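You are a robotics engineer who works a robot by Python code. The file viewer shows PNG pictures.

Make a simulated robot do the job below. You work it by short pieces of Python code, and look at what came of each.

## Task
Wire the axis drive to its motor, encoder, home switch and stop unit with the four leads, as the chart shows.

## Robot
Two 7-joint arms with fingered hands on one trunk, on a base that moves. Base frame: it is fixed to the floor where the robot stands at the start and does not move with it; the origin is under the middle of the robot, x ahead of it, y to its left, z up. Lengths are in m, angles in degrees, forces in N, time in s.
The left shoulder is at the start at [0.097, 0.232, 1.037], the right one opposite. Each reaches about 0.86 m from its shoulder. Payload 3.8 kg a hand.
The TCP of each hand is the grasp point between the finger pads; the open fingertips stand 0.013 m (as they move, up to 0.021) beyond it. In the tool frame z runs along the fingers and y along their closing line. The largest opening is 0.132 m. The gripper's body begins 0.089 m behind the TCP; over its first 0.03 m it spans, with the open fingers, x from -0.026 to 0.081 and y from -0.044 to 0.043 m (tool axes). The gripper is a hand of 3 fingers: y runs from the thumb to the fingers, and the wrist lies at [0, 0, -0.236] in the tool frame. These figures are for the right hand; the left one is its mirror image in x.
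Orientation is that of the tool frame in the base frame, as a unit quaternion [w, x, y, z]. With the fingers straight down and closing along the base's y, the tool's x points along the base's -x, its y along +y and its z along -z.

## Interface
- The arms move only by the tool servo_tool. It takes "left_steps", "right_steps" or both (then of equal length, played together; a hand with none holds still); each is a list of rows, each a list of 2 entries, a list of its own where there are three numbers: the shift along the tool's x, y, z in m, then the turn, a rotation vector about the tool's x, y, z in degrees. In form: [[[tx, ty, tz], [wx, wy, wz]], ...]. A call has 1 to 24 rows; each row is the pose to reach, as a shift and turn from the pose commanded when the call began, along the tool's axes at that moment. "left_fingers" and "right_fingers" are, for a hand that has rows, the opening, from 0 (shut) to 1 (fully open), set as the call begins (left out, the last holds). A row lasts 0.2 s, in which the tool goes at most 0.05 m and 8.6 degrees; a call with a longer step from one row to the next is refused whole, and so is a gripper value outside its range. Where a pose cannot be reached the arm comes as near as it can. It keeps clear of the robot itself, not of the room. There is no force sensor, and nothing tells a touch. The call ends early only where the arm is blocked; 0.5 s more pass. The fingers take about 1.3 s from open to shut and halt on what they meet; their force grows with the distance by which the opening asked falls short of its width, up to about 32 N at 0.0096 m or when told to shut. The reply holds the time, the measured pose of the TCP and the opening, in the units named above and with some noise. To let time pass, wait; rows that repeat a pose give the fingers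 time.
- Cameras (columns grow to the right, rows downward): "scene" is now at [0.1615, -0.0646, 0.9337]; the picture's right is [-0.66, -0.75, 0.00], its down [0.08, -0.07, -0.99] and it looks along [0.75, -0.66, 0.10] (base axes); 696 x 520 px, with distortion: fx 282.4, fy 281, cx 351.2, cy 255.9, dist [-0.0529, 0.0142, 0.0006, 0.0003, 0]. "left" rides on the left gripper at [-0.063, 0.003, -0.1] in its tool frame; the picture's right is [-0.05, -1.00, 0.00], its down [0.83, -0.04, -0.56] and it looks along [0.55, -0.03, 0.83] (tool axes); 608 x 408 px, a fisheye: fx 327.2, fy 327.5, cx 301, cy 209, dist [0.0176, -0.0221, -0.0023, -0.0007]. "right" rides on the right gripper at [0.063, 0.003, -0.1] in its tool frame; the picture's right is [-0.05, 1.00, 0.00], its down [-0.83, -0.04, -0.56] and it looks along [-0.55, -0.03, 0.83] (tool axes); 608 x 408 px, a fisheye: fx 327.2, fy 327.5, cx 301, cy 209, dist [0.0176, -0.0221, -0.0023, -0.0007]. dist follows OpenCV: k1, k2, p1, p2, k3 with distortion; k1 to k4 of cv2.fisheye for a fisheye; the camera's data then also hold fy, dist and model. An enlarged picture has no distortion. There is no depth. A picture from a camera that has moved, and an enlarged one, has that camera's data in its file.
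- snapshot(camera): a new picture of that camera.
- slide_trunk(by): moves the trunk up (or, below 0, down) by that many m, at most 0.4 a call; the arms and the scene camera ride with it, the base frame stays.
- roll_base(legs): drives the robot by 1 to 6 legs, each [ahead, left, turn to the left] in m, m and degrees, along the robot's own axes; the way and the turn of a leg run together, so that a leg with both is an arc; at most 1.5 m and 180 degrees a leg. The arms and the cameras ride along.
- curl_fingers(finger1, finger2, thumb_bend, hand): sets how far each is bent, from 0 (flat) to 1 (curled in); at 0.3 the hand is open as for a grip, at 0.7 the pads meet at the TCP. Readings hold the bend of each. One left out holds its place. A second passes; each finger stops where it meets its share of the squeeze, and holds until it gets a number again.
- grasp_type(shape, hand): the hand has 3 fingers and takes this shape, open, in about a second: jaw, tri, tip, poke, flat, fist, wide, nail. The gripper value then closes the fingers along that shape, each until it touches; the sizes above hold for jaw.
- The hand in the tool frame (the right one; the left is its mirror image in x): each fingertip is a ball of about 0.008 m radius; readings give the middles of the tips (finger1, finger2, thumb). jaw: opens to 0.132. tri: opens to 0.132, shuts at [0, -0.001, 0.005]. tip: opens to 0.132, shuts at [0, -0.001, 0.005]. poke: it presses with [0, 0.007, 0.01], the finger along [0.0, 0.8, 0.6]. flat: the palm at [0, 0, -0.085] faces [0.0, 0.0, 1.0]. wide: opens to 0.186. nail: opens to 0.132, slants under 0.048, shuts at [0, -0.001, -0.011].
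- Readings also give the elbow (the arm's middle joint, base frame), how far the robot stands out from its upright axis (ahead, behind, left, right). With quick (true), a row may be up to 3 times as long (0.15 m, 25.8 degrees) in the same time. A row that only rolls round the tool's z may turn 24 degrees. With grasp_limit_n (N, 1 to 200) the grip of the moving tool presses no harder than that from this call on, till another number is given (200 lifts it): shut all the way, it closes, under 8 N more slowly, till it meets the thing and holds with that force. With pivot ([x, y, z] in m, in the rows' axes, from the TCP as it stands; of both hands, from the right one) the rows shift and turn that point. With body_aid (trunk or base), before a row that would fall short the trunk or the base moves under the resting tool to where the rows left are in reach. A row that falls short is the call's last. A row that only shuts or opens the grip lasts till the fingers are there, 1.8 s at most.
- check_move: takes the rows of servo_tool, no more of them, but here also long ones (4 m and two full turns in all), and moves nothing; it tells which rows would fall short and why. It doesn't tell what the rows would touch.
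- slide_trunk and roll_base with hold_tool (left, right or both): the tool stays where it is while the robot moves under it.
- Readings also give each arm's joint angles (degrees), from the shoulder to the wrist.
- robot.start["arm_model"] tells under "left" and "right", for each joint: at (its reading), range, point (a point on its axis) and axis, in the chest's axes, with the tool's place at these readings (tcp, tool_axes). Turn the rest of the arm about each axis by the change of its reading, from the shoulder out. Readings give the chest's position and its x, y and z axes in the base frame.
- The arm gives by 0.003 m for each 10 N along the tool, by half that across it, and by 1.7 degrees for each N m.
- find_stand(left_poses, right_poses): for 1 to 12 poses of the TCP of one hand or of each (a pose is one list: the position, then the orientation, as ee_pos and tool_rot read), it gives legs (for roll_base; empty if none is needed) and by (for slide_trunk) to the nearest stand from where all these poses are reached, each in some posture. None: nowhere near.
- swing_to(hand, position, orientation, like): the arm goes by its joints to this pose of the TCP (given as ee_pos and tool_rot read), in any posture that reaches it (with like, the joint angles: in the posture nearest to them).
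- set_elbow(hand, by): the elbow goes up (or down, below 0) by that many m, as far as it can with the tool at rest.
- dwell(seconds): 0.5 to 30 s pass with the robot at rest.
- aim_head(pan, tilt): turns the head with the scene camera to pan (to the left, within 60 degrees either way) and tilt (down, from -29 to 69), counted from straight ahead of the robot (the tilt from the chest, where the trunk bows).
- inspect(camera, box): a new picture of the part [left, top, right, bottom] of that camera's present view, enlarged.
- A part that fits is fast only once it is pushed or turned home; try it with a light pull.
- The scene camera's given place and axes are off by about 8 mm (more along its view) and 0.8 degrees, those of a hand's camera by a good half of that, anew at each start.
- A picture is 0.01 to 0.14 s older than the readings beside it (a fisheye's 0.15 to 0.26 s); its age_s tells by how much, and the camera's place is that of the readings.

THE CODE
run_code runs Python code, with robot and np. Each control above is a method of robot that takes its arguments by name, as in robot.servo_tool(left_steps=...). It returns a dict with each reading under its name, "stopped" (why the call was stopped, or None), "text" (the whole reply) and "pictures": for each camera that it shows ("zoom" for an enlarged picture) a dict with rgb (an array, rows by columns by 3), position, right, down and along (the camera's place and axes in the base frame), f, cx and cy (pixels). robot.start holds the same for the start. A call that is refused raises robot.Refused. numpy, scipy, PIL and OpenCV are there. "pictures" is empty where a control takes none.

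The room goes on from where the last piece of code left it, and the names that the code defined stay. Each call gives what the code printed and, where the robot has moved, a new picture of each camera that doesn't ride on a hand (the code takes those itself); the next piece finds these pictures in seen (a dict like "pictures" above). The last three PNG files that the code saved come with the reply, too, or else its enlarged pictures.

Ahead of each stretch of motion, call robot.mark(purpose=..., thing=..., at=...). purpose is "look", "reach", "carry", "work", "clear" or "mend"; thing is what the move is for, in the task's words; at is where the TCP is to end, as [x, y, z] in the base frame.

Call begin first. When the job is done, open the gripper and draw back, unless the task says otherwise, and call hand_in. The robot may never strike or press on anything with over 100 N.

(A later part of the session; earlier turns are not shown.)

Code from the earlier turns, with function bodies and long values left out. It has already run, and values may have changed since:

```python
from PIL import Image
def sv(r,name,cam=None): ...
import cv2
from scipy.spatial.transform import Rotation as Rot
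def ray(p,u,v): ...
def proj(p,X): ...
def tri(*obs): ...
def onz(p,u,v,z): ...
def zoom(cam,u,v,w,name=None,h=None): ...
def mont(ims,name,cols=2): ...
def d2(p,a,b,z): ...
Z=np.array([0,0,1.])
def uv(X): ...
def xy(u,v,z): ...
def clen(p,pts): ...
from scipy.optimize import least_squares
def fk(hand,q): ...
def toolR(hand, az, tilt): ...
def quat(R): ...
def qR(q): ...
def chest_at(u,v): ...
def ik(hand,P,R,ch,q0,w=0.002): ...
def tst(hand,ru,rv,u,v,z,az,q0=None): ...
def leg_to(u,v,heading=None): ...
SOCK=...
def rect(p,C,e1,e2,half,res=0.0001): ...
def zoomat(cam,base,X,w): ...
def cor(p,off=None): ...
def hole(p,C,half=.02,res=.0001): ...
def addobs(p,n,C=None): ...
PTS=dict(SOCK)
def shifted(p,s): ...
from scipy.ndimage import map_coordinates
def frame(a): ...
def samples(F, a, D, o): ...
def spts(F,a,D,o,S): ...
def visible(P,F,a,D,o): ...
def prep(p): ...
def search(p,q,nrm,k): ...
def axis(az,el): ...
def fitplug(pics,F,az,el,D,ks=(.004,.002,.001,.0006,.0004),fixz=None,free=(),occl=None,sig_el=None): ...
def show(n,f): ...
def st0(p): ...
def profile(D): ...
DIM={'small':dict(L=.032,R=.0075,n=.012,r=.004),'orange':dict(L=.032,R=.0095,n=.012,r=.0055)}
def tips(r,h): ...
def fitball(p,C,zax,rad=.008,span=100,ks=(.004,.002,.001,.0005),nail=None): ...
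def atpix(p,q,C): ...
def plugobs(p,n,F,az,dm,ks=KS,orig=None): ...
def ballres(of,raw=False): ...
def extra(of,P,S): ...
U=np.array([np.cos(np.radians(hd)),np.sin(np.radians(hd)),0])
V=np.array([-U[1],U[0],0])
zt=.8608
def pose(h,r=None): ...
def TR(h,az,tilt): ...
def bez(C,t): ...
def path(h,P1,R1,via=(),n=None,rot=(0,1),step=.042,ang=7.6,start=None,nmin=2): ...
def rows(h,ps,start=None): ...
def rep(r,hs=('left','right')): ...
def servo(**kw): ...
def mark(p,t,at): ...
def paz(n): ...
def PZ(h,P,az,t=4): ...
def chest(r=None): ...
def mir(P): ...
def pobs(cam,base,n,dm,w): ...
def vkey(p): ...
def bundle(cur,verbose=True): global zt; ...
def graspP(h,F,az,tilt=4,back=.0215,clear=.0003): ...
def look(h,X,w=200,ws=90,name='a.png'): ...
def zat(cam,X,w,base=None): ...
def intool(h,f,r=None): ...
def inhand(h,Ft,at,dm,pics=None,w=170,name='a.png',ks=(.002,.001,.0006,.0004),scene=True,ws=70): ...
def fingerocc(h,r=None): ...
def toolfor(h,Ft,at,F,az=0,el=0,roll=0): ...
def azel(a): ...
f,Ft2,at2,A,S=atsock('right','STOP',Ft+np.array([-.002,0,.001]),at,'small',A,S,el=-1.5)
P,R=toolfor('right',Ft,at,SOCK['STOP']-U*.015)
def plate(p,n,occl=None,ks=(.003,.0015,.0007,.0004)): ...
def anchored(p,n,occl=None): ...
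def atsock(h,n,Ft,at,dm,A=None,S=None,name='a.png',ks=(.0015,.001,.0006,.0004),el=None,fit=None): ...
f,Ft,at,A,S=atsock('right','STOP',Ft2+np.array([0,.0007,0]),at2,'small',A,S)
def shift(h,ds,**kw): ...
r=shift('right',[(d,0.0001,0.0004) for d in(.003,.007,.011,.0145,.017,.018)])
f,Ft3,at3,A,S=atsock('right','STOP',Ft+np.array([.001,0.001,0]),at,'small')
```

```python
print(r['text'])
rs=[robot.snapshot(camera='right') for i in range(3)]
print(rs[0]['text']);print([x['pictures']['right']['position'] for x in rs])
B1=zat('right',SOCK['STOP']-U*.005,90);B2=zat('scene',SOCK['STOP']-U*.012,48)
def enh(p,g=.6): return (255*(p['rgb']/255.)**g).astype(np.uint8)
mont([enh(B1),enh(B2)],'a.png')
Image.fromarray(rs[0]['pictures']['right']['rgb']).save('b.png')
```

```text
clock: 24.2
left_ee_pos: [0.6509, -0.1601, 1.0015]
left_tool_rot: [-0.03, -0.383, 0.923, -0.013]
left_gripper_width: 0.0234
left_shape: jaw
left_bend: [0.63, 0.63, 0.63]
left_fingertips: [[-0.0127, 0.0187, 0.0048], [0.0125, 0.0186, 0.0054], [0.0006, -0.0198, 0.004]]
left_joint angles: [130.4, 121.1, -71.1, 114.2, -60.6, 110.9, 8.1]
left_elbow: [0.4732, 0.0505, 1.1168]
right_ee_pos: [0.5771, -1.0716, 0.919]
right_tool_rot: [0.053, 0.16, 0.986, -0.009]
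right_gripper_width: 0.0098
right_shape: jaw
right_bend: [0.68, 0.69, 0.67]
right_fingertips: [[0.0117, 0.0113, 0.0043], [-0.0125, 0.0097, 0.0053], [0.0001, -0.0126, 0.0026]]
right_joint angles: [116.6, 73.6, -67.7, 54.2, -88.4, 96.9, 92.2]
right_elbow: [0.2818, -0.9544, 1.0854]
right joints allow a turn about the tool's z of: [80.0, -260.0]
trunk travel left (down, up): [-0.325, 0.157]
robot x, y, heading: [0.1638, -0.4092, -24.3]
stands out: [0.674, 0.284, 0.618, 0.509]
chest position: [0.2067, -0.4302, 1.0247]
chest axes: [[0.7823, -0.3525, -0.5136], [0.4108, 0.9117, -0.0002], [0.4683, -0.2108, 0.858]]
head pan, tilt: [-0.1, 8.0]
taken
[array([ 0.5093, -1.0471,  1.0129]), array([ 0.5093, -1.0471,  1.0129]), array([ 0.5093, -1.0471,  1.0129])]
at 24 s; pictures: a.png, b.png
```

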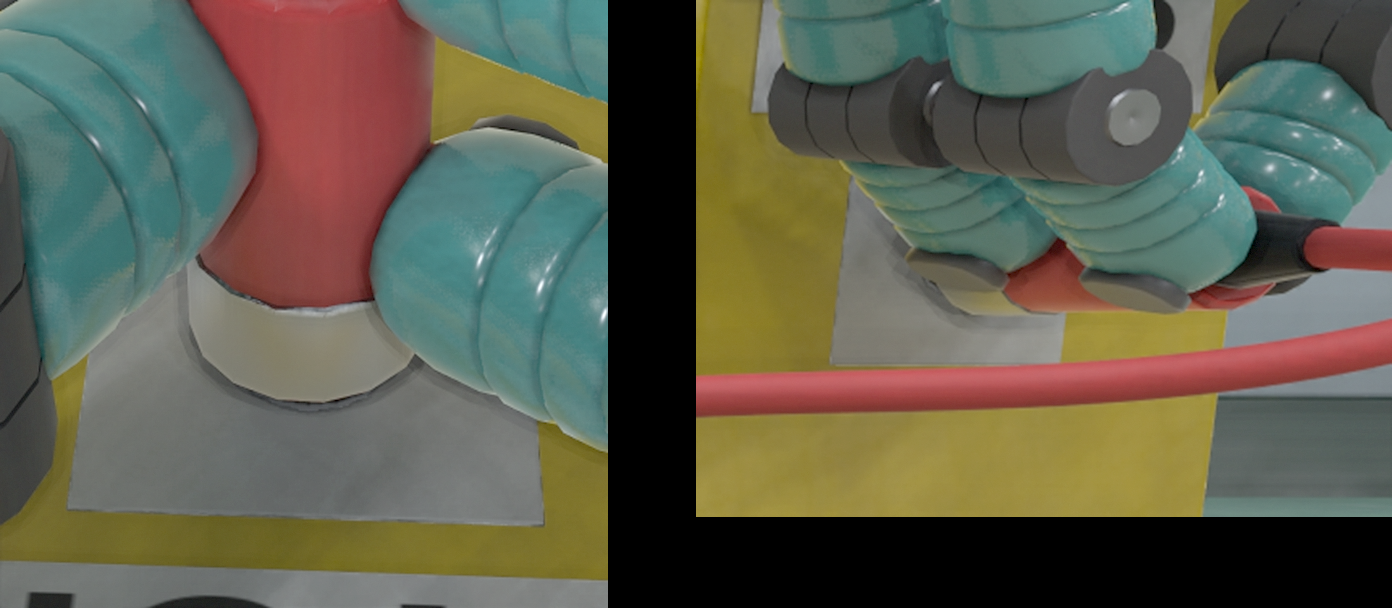

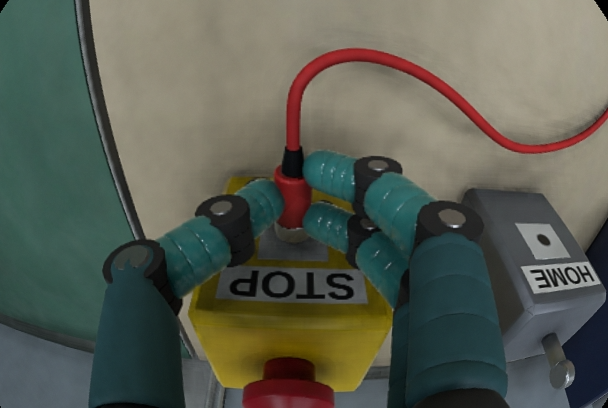

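```python
def gap(h,n,dm,p=None,F0=None):
    # depth of the plug from the hand camera alone, axis held through the socket's middle
    p=p or zat(h,SOCK[n]-U*.008,130);oc=fingerocc(h);Aa=anchored(p,n,oc);o=Aa['position'];R=DIM[dm]['R'];lab=prep(Aa)
    g=np.arange(-.004,.016,.00005);sc=[]
    for ph in np.radians([-20,-10,0,10,20]):
        X=SOCK[n]-U*(g[:,None]+.0083)+(R+.0003)*(Z*np.cos(ph)+V*np.sin(ph));q=proj(Aa,X)
        c=np.stack([map_coordinates(lab[...,i],[q[:,1],q[:,0]],order=1) for i in(1,2)],-1)-128;sc.append(c)
    c=np.mean(sc,0);ref=np.median(c[-60:],0);s=c@ref/(ref@ref);i=np.where(s<.6)[0].max();gg=np.interp(.6,s[i:i+2],g[i:i+2])
    print('gap mm %.2f'%(gg*1000));return gg,p
g0,p0=gap('right','STOP','small')
r=shift('right',[(.0015,0,-.0007)]*2)
g1,p1=gap('right','STOP','small')
mont([enh(p0),enh(p1)],'a.png')
```

```text
right anchor shift mm [-0.3 -0.5 -0.2] inl 0.86
gap mm 4.11
t 24.9 stopped None
right [ 0.9673 -0.7452  0.9185] az 5.64 tilt 6.29 roll -0.15 w 0.0099 [116.8, 72.8, -67.9, 52.8, -88.6, 96.8, 91.6] [[0.0117, 0.0113, 0.0043], [-0.0125, 0.0097, 0.0053], [0.0001, -0.0126, 0.0026]]
right anchor shift mm [-0.4 -0.5 -0.4] inl 0.96
gap mm 0.47
at 25 s; pictures: scene, a.png
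```

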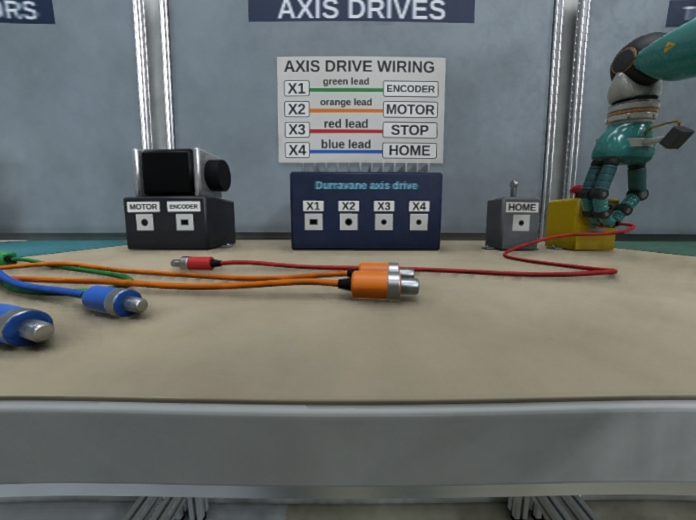

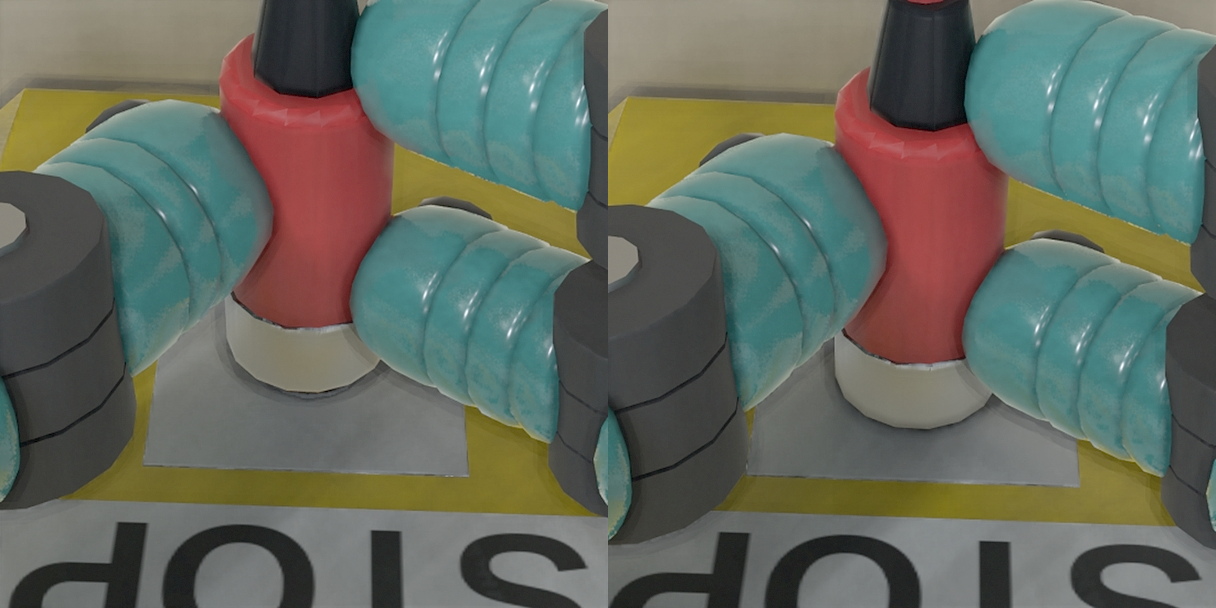

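```python
r=shift('right',[(-.002,0,0),(-.0036,0,0)])
g2,p2=gap('right','STOP','small')
mont([enh(p1),enh(p2)],'a.png')
```

```text
t 25.6 stopped None
right [ 0.9669 -0.745   0.9183] az 5.62 tilt 6.66 roll -0.20 w 0.0098 [116.5, 73.6, -67.6, 54.5, -88.5, 96.4, 92.4] [[0.0117, 0.0113, 0.0043], [-0.0125, 0.0097, 0.0053], [0.0001, -0.0126, 0.0026]]
right anchor shift mm [ 0.5 -2.2  0.6] inl 0.96
gap mm 0.95
at 26 s; pictures: scene, a.png
```

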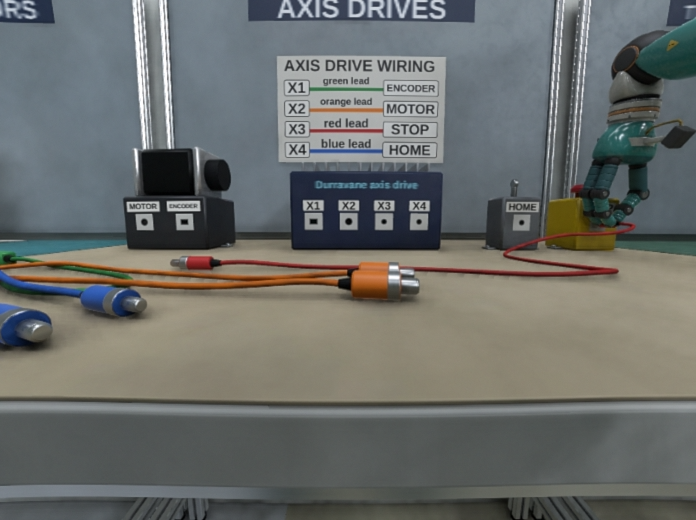

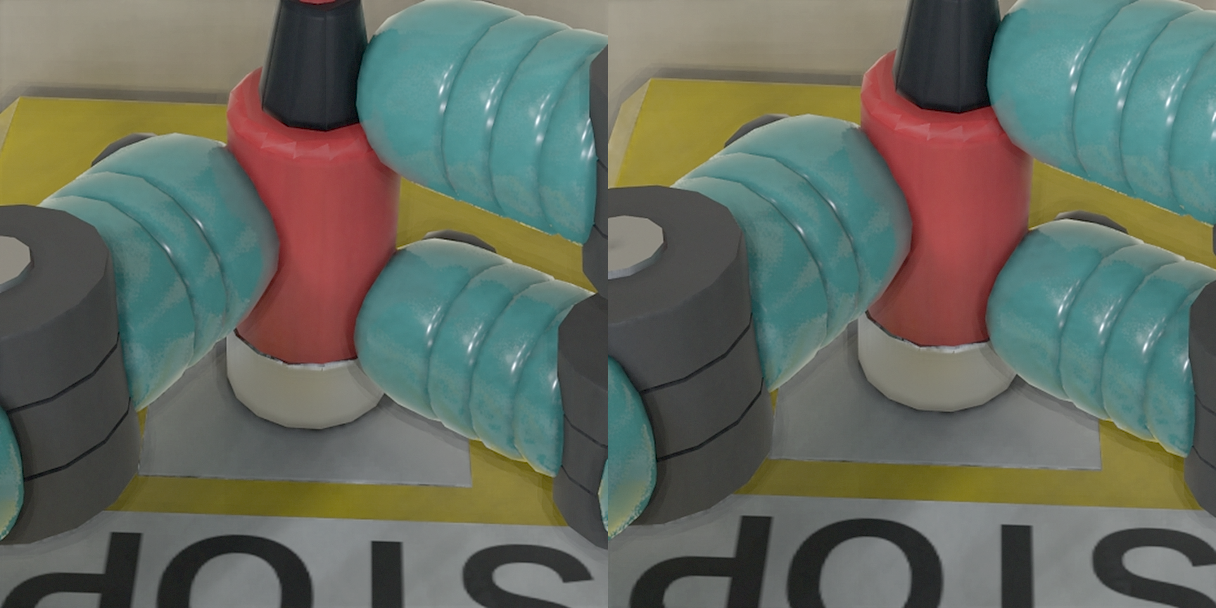

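```python
r=shift('right',[(-.0016,0,0)])
g3,p3=gap('right','STOP','small')
Cp,Cr=chest()
for q in([115.9,77.1,-67.9,60.8,-87.1,98.6,98.2],[115.1,77.5,-67.2,61.3,-87.0,96.1,95.5],[116.6,73.6,-67.7,54.2,-88.4,96.9,92.2],[116.8,72.8,-67.9,52.8,-88.6,96.8,91.6],[116.5,73.6,-67.6,54.5,-88.5,96.4,92.4],r['right_joint angles']): print(uv(Cp+Cr@fk('right',q)[0]))
```

```text
t 26.0 stopped None
right [ 0.9654 -0.7433  0.9185] az 5.64 tilt 6.76 roll -0.19 w 0.0099 [116.5, 73.7, -67.6, 54.6, -88.4, 96.4, 92.4] [[0.0117, 0.0113, 0.0043], [-0.0125, 0.0097, 0.0053], [0.0001, -0.0126, 0.0026]]
right anchor shift mm [ 0.5 -0.6  0.5] inl 1.00
gap mm 0.86
[ 0.9412 -0.7449  0.9186]
[ 0.949  -0.7441  0.917 ]
[ 0.9637 -0.7448  0.918 ]
[ 0.967  -0.7446  0.9168]
[ 0.9657 -0.7435  0.9177]
[ 0.9653 -0.7436  0.918 ]
at 26 s; pictures: scene, 160_zoom.png
```

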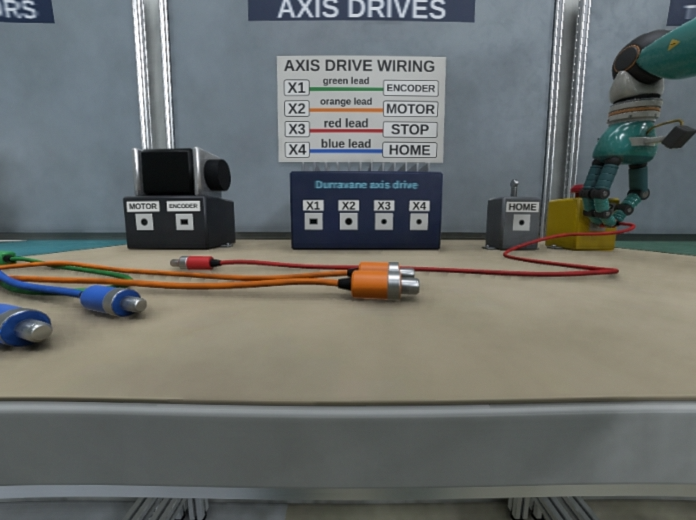

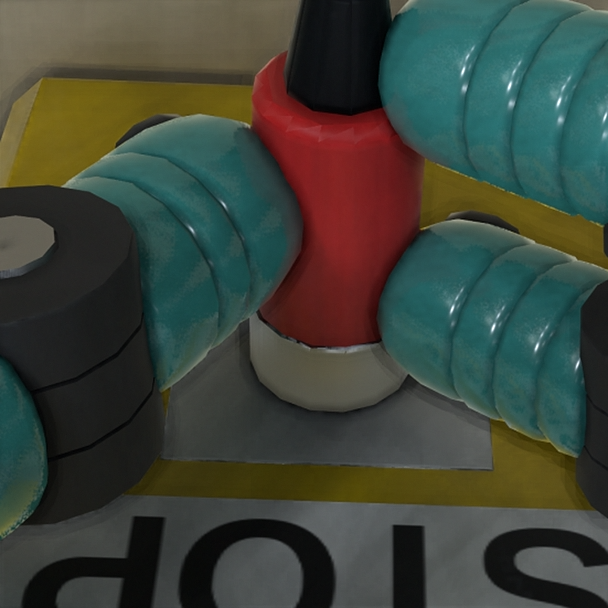

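```python
CMD={'right':(xy(.9638,-.7446,.9177),Rot.from_rotvec(axis(np.radians(5.6),0)*0).as_matrix()@TR('right',5.6,6.5)),'left':(xy(.6598,.119,1.0005),TR('left',-111,3.9))}
def cpose(h): return CMD[h]
def play(free=True,gain=.35,fingers={},extra={},**ps):
    kw={}
    for h,p in ps.items():
        kw[h+'_steps']=rows(h,p,CMD[h])
        if h in fingers: kw[h+'_fingers']=fingers[h]
    r=servo(**kw,**extra)
    for h,p in ps.items():
        P,R=p[-1];Pm,Rm=pose(h);e=Pm-P;er=Rot.from_matrix(R.T@Rm).as_rotvec();print(h,'off aim mm',np.round(uv(e)*1000,1),'deg',np.round(np.degrees(er),2))
        if r['stopped'] or 'short' in r['text']: print('!!!',r['text'][:400])
        CMD[h]=(P+gain*e,R@Rot.from_rotvec(er*gain).as_matrix()) if free else (P,R)
    return r
def cpath(h,P,R,**k): return path(h,P,R,start=k.pop('start',CMD[h]),**k)
def ontable(n,dm,cams,F=None,az=None,ks=(.004,.002,.001,.0006,.0004),name='a.png',ws={'scene':80,'left':80,'right':110},occl=None):
    F=PTS[n+'F'] if F is None else F;az=paz(n) if az is None else az;C=F-axis(np.radians(az),0)*.014
    pics=[zat(c,C,ws[c]) for c in cams];f=fitplug(pics,F,az,0,DIM[dm],ks=ks,fixz=zt+DIM[dm]['R']+.0003,sig_el=.2,occl=occl);show(n,f);mont(f['ims'],name,3);return f
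fr1=ontable('r1','small',['scene','left'])
```

```text
r1 [ 0.7951 -0.1294  0.8688] az 90.4 el -0.1 med 0.11mm inl 0.74 n 127 {'L': 32.0, 'R': 7.5, 'n': 12.0, 'r': 4.0}
at 26 s; pictures: none, as the robot has not moved
```

```python
P0,R0_=CMD['right'];P,R=graspP('right',fr1['F'],90.2,clear=0.)
mark('clear','red lead',P0+Z*.04)
Pn=P0+U*.001
up=[(Pn,R0_),(Pn,R0_),(Pn+Z*.006-U*.002,R0_),(Pn+Z*.022-U*.009,R0_)]
ps=path('right',P+Z*.035,R,start=up[-1],via=[xy(.90,-.73,.99),xy(.82,-.45,1.0),P+Z*.11],rot=(.12,.85),step=.046);print(len(ps))
al=up+ps;c=robot.check_move(right_steps=rows('right',al,CMD['right']));print(c['text'])
if 'every row is in reach' in c['text']:
    r=play(right=up,fingers={'right':.2},free=False)
    mark('reach','red lead',P)
    r=play(right=ps)
    fr1=ontable('r1','small',['right','scene'],fr1['F'],fr1['az'],occl=fingerocc('right'),ws={'right':160,'scene':80});intool('right',fr1)
    Sz=zat('scene',SOCK['STOP']-U*.012,60);Image.fromarray(Sz['rgb']).save('b.png')
```

```text
18
every row is in reach
right fingertips at the last pose, as now bent (base frame): [[0.652, -0.467, 0.905], [0.664, -0.446, 0.907], [0.679, -0.466, 0.908]]
t 27.2 stopped None
right [ 0.9564 -0.7471  0.9404] az 5.51 tilt 6.88 roll -0.16 w 0.0261 [118.2, 75.4, -67.0, 56.4, -88.3, 98.8, 93.1] [[0.0121, 0.0216, 0.0058], [-0.0121, 0.0211, 0.0052], [0.0004, -0.0223, 0.0043]]
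right off aim mm [ 0.6 -2.5  0.7] deg [ 0.17 -0.38  0.09]
t 31.2 stopped None
right [ 0.7978 -0.1516  0.9108] az 89.93 tilt 4.20 roll 0.15 w 0.0251 [131.8, 17.1, -68.1, 67.1, -83.1, 95.9, 79.7] [[0.0121, 0.0216, 0.0058], [-0.0121, 0.0211, 0.0052], [0.0004, -0.0223, 0.0043]]
right off aim mm [ 2.6 -0.3  1.1] deg [-0.13 -0.2   0.27]
r1 [ 0.7939 -0.1323  0.8687] az 88.5 el -0.0 med 0.14mm inl 0.59 n 167 {'L': 32.0, 'R': 7.5, 'n': 12.0, 'r': 4.0}
in tool: F mm [-16.1   3.9  43.4] yaw -1.4 pitch 4.2 rear [15.8  4.7 41. ]
at 31 s; pictures: scene, b.png
```

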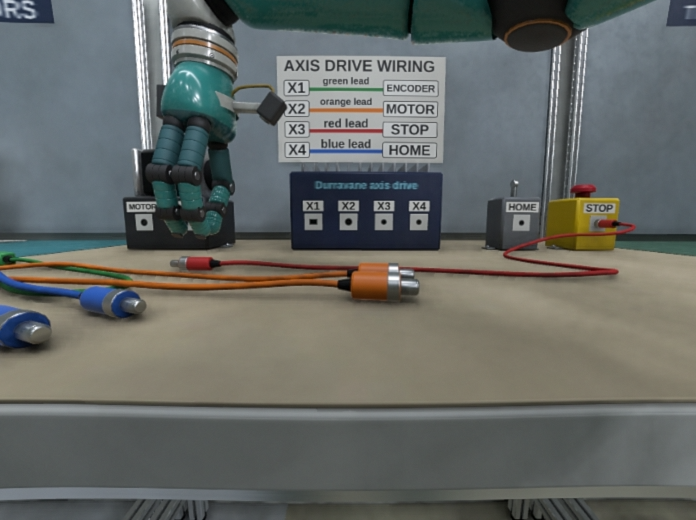

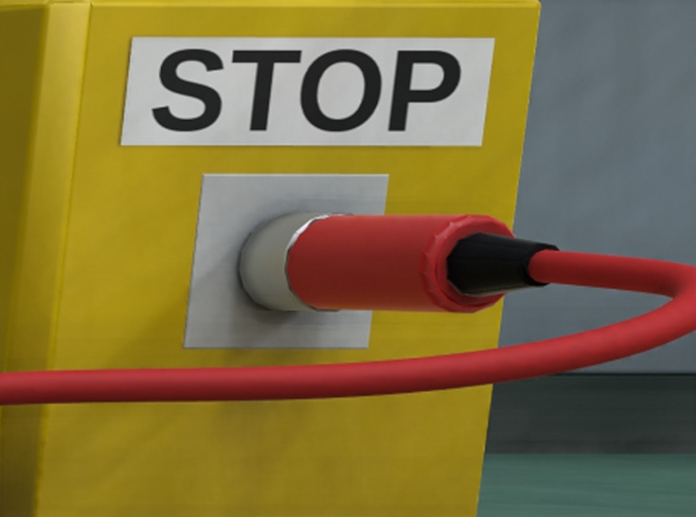

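```python
def rel(h,F,az,dm,w=170,name='a.png',ks=(.004,.002,.001,.0006,.0004),fit=None):
    A=zat(h,F-axis(np.radians(az),0)*.014,w);oc=fingerocc(h);fit=fit or fitplug
    f0=fit([A],F,az,0,DIM[dm],ks=ks,sig_el=.1,occl=oc);show('free',f0);intool(h,f0)
    o=cor(A)['position'];hz=zt+DIM[dm]['R']+.0003+(pose(h)[0]-CMD[h][0])[2]*.7;k=(hz-o[2])/(f0['F'][2]-o[2]);f=dict(f0);f['F']=o+(f0['F']-o)*k
    show('on bench',f);Ft,at=intool(h,f);Image.fromarray(f0['ims'][0]).save(name)
    P,R=CMD[h];f['Fc']=P+R@Ft;f['azc']=azel(R@at)[0];print('by aim',uv(f['Fc']),f['azc']);return f
f=rel('right',fr1['F'],90,'small')
```

```text
free [ 0.7937 -0.1302  0.8653] az 89.5 el 0.0 med 0.08mm inl 0.79 n 106 {'L': 32.0, 'R': 7.5, 'n': 12.0, 'r': 4.0}
in tool: F mm [-18.    4.   46.9] yaw -0.4 pitch 4.2 rear [13.9  4.2 44.6]
on bench [ 0.7937 -0.1328  0.8692] az 89.5 el 0.0 med 0.08mm inl 0.79 n 106 {'L': 32.0, 'R': 7.5, 'n': 12.0, 'r': 4.0}
in tool: F mm [-15.7   4.1  42.9] yaw -0.4 pitch 4.2 rear [16.2  4.3 40.5]
by aim [ 0.792  -0.1327  0.8684] 89.7071705465548
at 31 s; pictures: a.png
```

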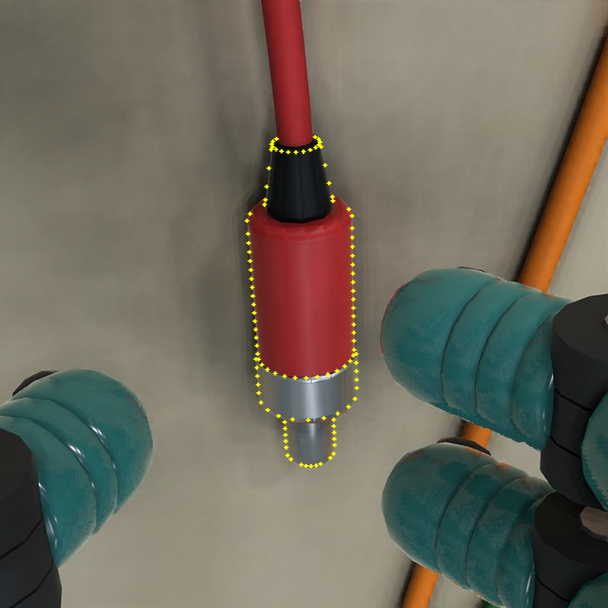

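```python
P,R=graspP('right',xy(.7922,-.1318,.8687),89.8,clear=0.)
r=play(right=cpath('right',P,R,via=[P+Z*.018],step=.016),free=False)
f=rel('right',fr1['F'],90,'small',w=200)
```

```text
t 32.4 stopped None
right [ 0.7939 -0.1529  0.8752] az 89.93 tilt 4.29 roll 0.08 w 0.0252 [128.5, 17.7, -69.8, 71.1, -85.1, 92.9, 81.7] [[0.0121, 0.0216, 0.0058], [-0.0121, 0.0211, 0.0052], [0.0004, -0.0223, 0.0043]]
right off aim mm [1.8 0.8 0.5] deg [-0.09 -0.29 -0.13]
free [ 0.7947 -0.1314  0.8686] az 89.5 el 0.0 med 0.08mm inl 0.81 n 102 {'L': 32.0, 'R': 7.5, 'n': 12.0, 'r': 4.0}
in tool: F mm [-21.   -0.8   8.2] yaw -0.4 pitch 4.3 rear [10.9 -0.6  5.8]
on bench [ 0.7947 -0.1318  0.869 ] az 89.5 el 0.0 med 0.08mm inl 0.81 n 102 {'L': 32.0, 'R': 7.5, 'n': 12.0, 'r': 4.0}
in tool: F mm [-20.6  -0.8   7.7] yaw -0.4 pitch 4.3 rear [11.3 -0.5  5.3]
by aim [ 0.793  -0.1326  0.8684] 89.37076506550656
at 32 s; pictures: scene, a.png
```

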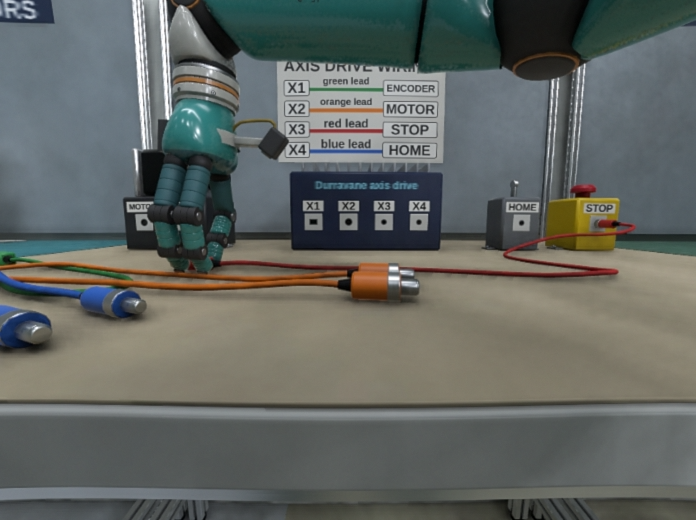

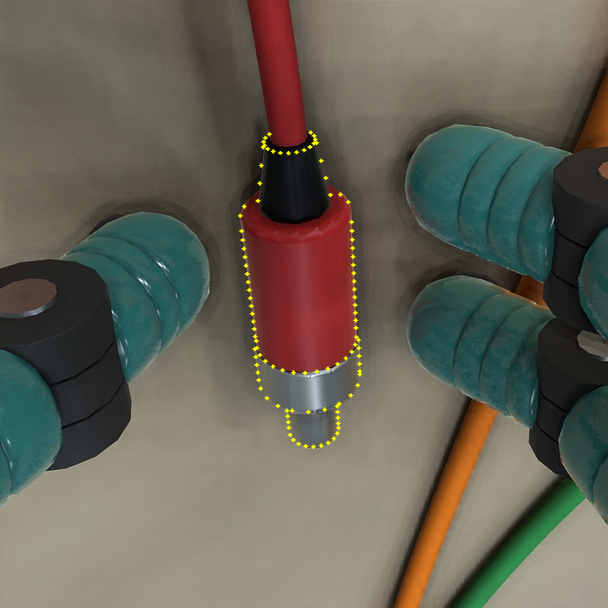

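```python
def tmove(h,d):
    P,R=CMD[h];return [(P+R@np.array(d),R)]
r=play(right=tmove('right',[-.0017,-.0005,0]),free=False)
r=play(right=tmove('right',[0,0,0]),fingers={'right':0},free=False)
f,Ft,at,A,S=inhand('right',np.array([-.0203,-.002,.0076]),at2,'small')
```

```text
t 32.8 stopped None
right [ 0.7955 -0.1517  0.8757] az 89.93 tilt 4.29 roll 0.08 w 0.0255 [128.6, 17.2, -69.8, 70.2, -85.1, 93.0, 81.3] [[0.0121, 0.0216, 0.0058], [-0.0121, 0.0211, 0.0052], [0.0004, -0.0223, 0.0043]]
right off aim mm [2.9 0.2 0.9] deg [-0.09 -0.29 -0.13]
t 33.9 stopped None
right [ 0.7956 -0.1518  0.8758] az 89.93 tilt 4.29 roll 0.08 w 0.0076 [128.6, 17.3, -69.8, 70.3, -85.1, 93.0, 81.3] [[0.0119, 0.0131, 0.0055], [-0.0117, 0.0123, 0.0063], [-0.0004, -0.0115, 0.0043]]
right off aim mm [3.  0.2 1. ] deg [-0.09 -0.29 -0.13]
hand [ 0.7967 -0.1314  0.8691] az 84.4 el -0.0 med 0.09mm inl 0.82 n 57 {'L': 32.0, 'R': 7.5, 'n': 12.0, 'r': 4.0}
in tool: F mm [-19.9  -1.    8.2] yaw -5.5 pitch 4.3 rear [11.9  2.   5.8]
at 34 s; pictures: scene, a.png
```

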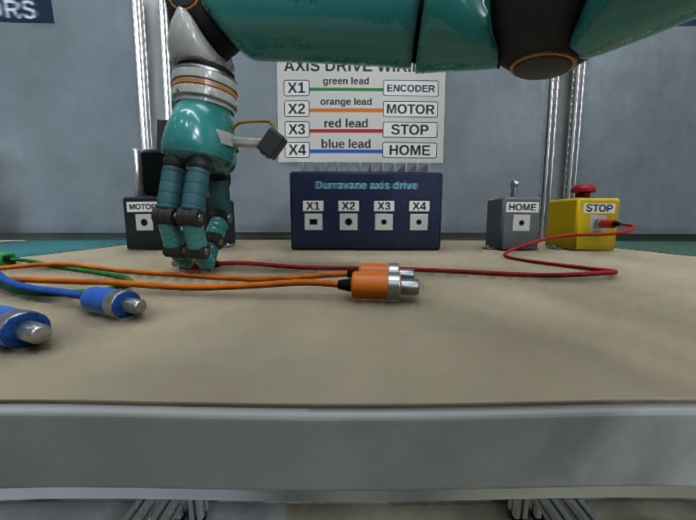

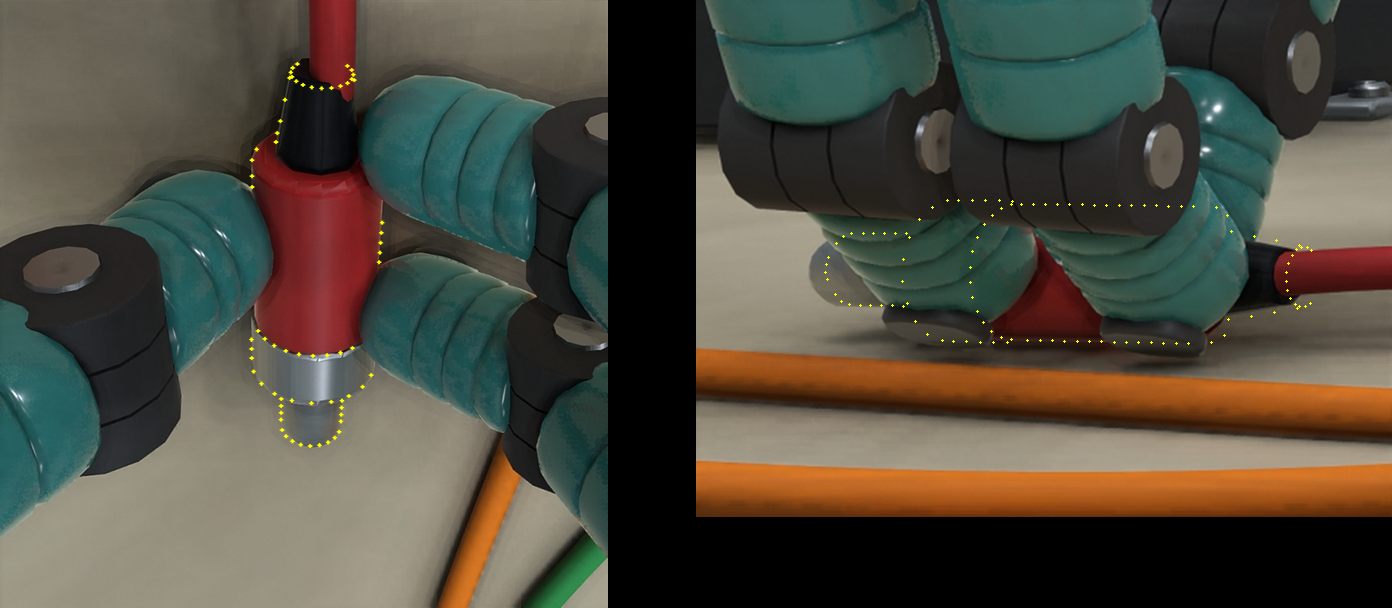

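```python
CMD['right']=(CMD['right'][0]+U*.002+Z*.0005,CMD['right'][1])
Ft=np.array([-.021,-.0015,.0087]);at=np.array([-1,-np.tan(np.radians(5.5)),np.tan(np.radians(5.8))]);at/=np.linalg.norm(at)
P,R=toolfor('right',Ft,at,SOCK['X3']-U*.021);P0=CMD['right'][0]
mark('carry','red lead',P+U*.021)
ps=cpath('right',P,R,via=[P0+Z*.07,xy(.83,-.30,.95),P-U*.06],rot=(.1,.9),step=.03);print(len(ps))
c=robot.check_move(right_steps=rows('right',ps,CMD['right']));print(c['text'])
if 'every row is in reach' in c['text']:
    r=play(right=ps)
    f,Ft,at,A,S=atsock('right','X3',Ft,at,'small',ks=(.0025,.0015,.001,.0006,.0004))
```

```text
16
every row is in reach
right fingertips at the last pose, as now bent (base frame): [[0.708, -0.701, 0.912], [0.731, -0.71, 0.915], [0.712, -0.728, 0.915]]
t 37.7 stopped None
right [ 0.9461 -0.365   0.919 ] az 5.40 tilt 5.92 roll 0.04 w 0.0079 [128.4, 41.1, -73.5, 65.7, -86.0, 95.5, 137.6] [[0.0119, 0.0131, 0.0055], [-0.0117, 0.0123, 0.0063], [-0.0001, -0.0112, 0.0037]]
right off aim mm [0.5 0.9 1. ] deg [-0.03 -0.12  0.07]
right anchor shift mm [-0.9 -0.5 -1.1] inl 0.70
scene anchor shift mm [ 0.   0.3 -0.3] inl 0.97
both [ 0.9656 -0.3647  0.9126] az -2.6 el 0.2 med 0.08mm inl 0.81 n 107 {'L': 32.0, 'R': 7.5, 'n': 12.0, 'r': 4.0}
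in tool: F mm [-18.6  -1.6   8.3] yaw -8.1 pitch 5.7 rear [12.9  2.9  5.2]
tip-socket mm [-10.89  -0.02   1.19]
at 38 s; pictures: scene, a.png
```

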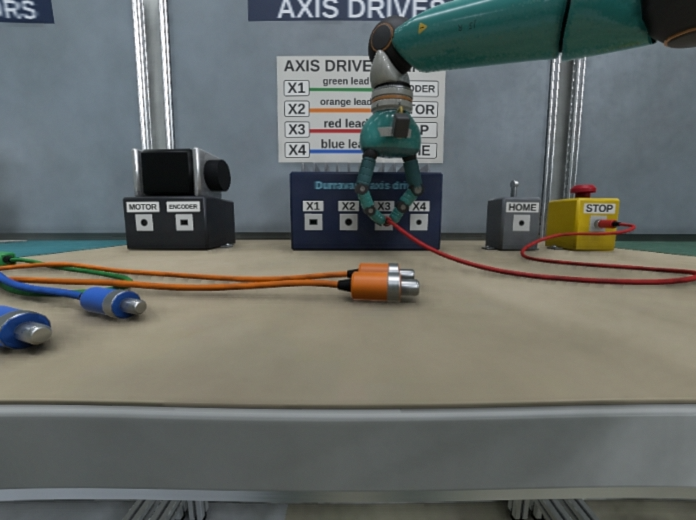

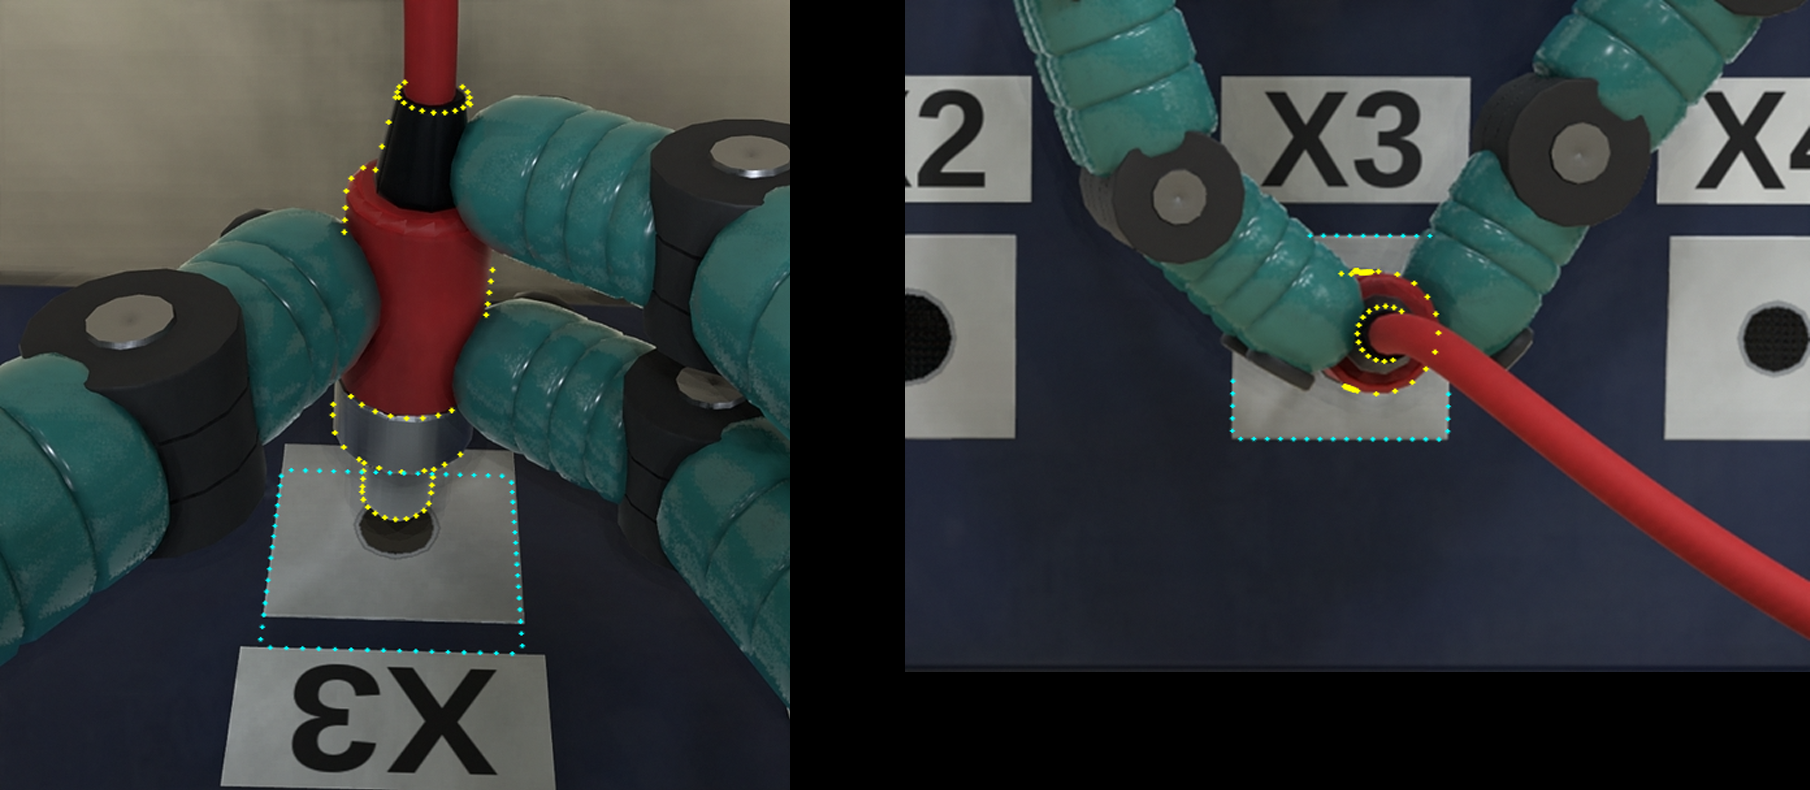

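```python
def searchpol(p,q,nrm,k):
    if 'mn' not in p: p['mn']=cv2.GaussianBlur(p['rgb'].min(2).astype(np.float32),(0,0),1.0)
    ts=np.arange(-k,k+.01,.5);X=q[:,None]+nrm[:,None]*ts[None,:,None];c=map_coordinates(p['mn'],[X[...,1],X[...,0]],order=1,mode='nearest')
    g=-np.gradient(c,axis=1)*2;j=(g*np.exp(-.25*(ts/k)**2)).argmax(1);H,W=p['mn'].shape
    return ts[j],(g[np.arange(len(j)),j]>1.2)&(j>0)&(j<len(ts)-1)&(q[:,0]>3)&(q[:,0]<W-3)&(q[:,1]>3)&(q[:,1]<H-3)
def plate(p,n,occl=None,ks=(.004,.002,.0008,.0004)):
    pc=cor(p);o=pc['position'];C=SOCK[n];hw,hh=.015,.014;t=np.linspace(-.92,.92,16);P=[];N=[]
    for sg in(1,-1):
        P+=[V*sg*hw+Z*hh*k for k in t]+[Z*sg*hh+V*hw*k for k in t];N+=[V*sg]*len(t)+[Z*sg]*len(t)
    P=np.array(P);N=np.array(N);v=np.ones(len(P),bool) if occl is None else ~occl(C+P,o);P,N=P[v],N[v];x=np.zeros(2);sc=p['f']/((C-o)@pc['along'])
    T=np.cross(N,U)
    for k in ks:
      for _ in range(2):
        X=C+P+V*x[0]+Z*x[1];q=proj(pc,X);tt=proj(pc,X+T*1e-4)-q;tt/=np.linalg.norm(tt,axis=1)[:,None];nn=np.stack([-tt[:,1],tt[:,0]],1)
        nn*=np.sign(((proj(pc,X+N*1e-4)-q)*nn).sum(1))[:,None]
        dd,ok=searchpol(p,q,nn,max(3,k*sc));tg=q+nn*dd[:,None]
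        fn=lambda x:(((proj(pc,C+P+V*x[0]+Z*x[1])-tg)*nn).sum(1)/sc*1e4)[ok]
        x=least_squares(fn,x,loss='cauchy',f_scale=max(1,k*1500),x_scale=.001).x
    X=C+V*x[0]+Z*x[1];return proj(pc,X)[0],proj(pc,X+P),(np.abs(fn(x))<2).mean()
f,Ft,at,A,S=atsock('right','X3',np.array([-.0205,-.0015,.0087]),at,'small',A,S)
```

```text
right anchor shift mm [ 1.2 -0.5  1.4] inl 0.71
scene anchor shift mm [ 0.   0.3 -0.2] inl 1.00
both [ 0.969  -0.3647  0.9132] az -2.3 el 1.5 med 0.14mm inl 0.62 n 106 {'L': 32.0, 'R': 7.5, 'n': 12.0, 'r': 4.0}
in tool: F mm [-22.1  -1.9   8.1] yaw -7.7 pitch 4.4 rear [9.5 2.4 5.7]
tip-socket mm [-7.47  0.08  2.03]
at 38 s; pictures: a.png
```

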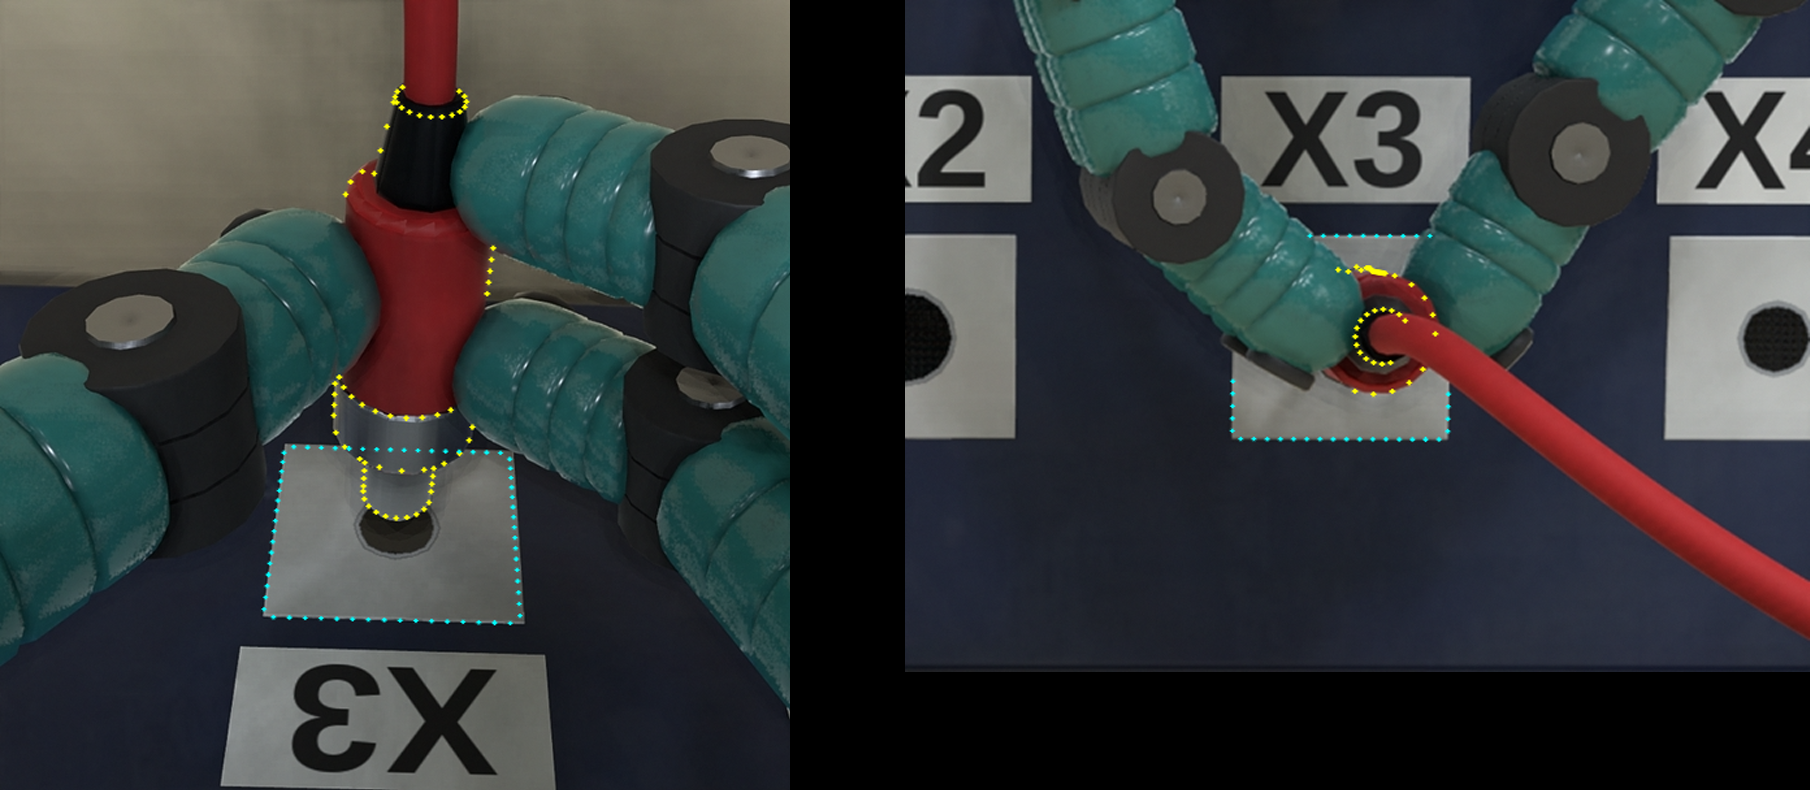

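```python
def plate3(p,n,occl=None,ks=(.004,.002,.0008,.0004),sig=.002):
    pc=cor(p);o=pc['position'];C=SOCK[n];hw,hh=.015,.014;t=np.linspace(-.92,.92,20);P=[];N=[]
    for sg in(1,-1):
        P+=[V*sg*hw+Z*hh*k for k in t]+[Z*sg*hh+V*hw*k for k in t];N+=[V*sg]*len(t)+[Z*sg]*len(t)
    P=np.array(P);N=np.array(N);v=np.ones(len(P),bool) if occl is None else ~occl(C+P,o);P,N=P[v],N[v];x=np.zeros(3);sc=p['f']/((C-o)@pc['along']);T=np.cross(N,U)
    for k in ks:
      for _ in range(2):
        X=C+P+x;q=proj(pc,X);tt=proj(pc,X+T*1e-4)-q;tt/=np.linalg.norm(tt,axis=1)[:,None];nn=np.stack([-tt[:,1],tt[:,0]],1)
        nn*=np.sign(((proj(pc,X+N*1e-4)-q)*nn).sum(1))[:,None]
        dd,ok=searchpol(p,q,nn,max(3,k*sc));tg=q+nn*dd[:,None]
        fn=lambda x:(((proj(pc,C+P+x)-tg)*nn).sum(1)/sc*1e4)[ok]
        c=max(1,k*1500);rb=lambda e:np.sign(e)*c*np.sqrt(np.log1p((e/c)**2))
        x=least_squares(lambda x:np.r_[rb(fn(x))*.5,x/sig],x,x_scale=.001).x
    return x,proj(pc,C+P+x),(np.abs(fn(x))<2).mean()
def anchored(p,n,occl=None):
    x,pts,inl=plate3(p,n,occl,sig=.002 if p['cam']!='scene' else .0015);out=dict(cor(p));out['cam']='none';out['position']=out['position']-x
    print(p['cam'],'plate seen off by mm',np.round(uv(x)*1000,1),'inl %.2f'%inl);out['pts']=pts;out['x']=x;return out
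def atsock(h,n,Ft,at,dm,A=None,S=None,name='a.png',ks=(.0015,.001,.0006,.0004),el=None,fit=None,sig_el=None):
    P,R=pose(h);F=P+R@Ft;a=R@at;oc=fingerocc(h)
    if A is None: A=zat(h,F*.7+SOCK[n]*.3-a*.012,190);S=zat('scene',F*.7+SOCK[n]*.3-a*.012,72)
    Aa=anchored(A,n,oc);x=Aa['x'];oc2=lambda P_,o:oc(P_+x,o+x);Sa=anchored(S,n,oc2);az_,el_=azel(a)
    f=(fit or fitplug)([Aa,Sa],F-x,az_,el_ if el is None else el,DIM[dm],ks=ks,occl=oc2,sig_el=sig_el);show('both',f);Ft,at=intool(h,dict(F=f['F']+x,a=f['a']))
    print('tip-socket mm',np.round(uv(f['F']+f['a']*.012-SOCK[n])*1000,2))
    for im,p in zip(f['ims'],(Aa,Sa)):
        for w in p['pts']: cv2.circle(im,(int(round(w[0]*8)),int(round(w[1]*8))),9,(0,255,255),-1,cv2.LINE_AA,3)
    mont([cv2.resize(i,None,fx=1.3,fy=1.3,interpolation=cv2.INTER_CUBIC) for i in f['ims']],name);f['pics']=(Aa,Sa);f['Ft']=Ft;f['at']=at;return f,Ft,at,A,S
f,Ft,at,A,S=atsock('right','X3',np.array([-.0195,-.0015,.0087]),at,'small',A,S,el=0)
Image.fromarray(enh(zat('scene',SOCK['X3']-U*.03,30))).save('b.png')
```

```text
right plate seen off by mm [-2.1  0.7 -0.8] inl 0.99
scene plate seen off by mm [-0.8 -0.2  0.3] inl 1.00
both [ 0.97   -0.365   0.9128] az -2.1 el 0.7 med 0.09mm inl 0.71 n 119 {'L': 32.0, 'R': 7.5, 'n': 12.0, 'r': 4.0}
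in tool: F mm [-20.9  -1.3   9.3] yaw -7.5 pitch 5.1 rear [10.7  2.9  6.4]
tip-socket mm [-6.48 -0.16  1.45]
at 38 s; pictures: a.png, b.png
```

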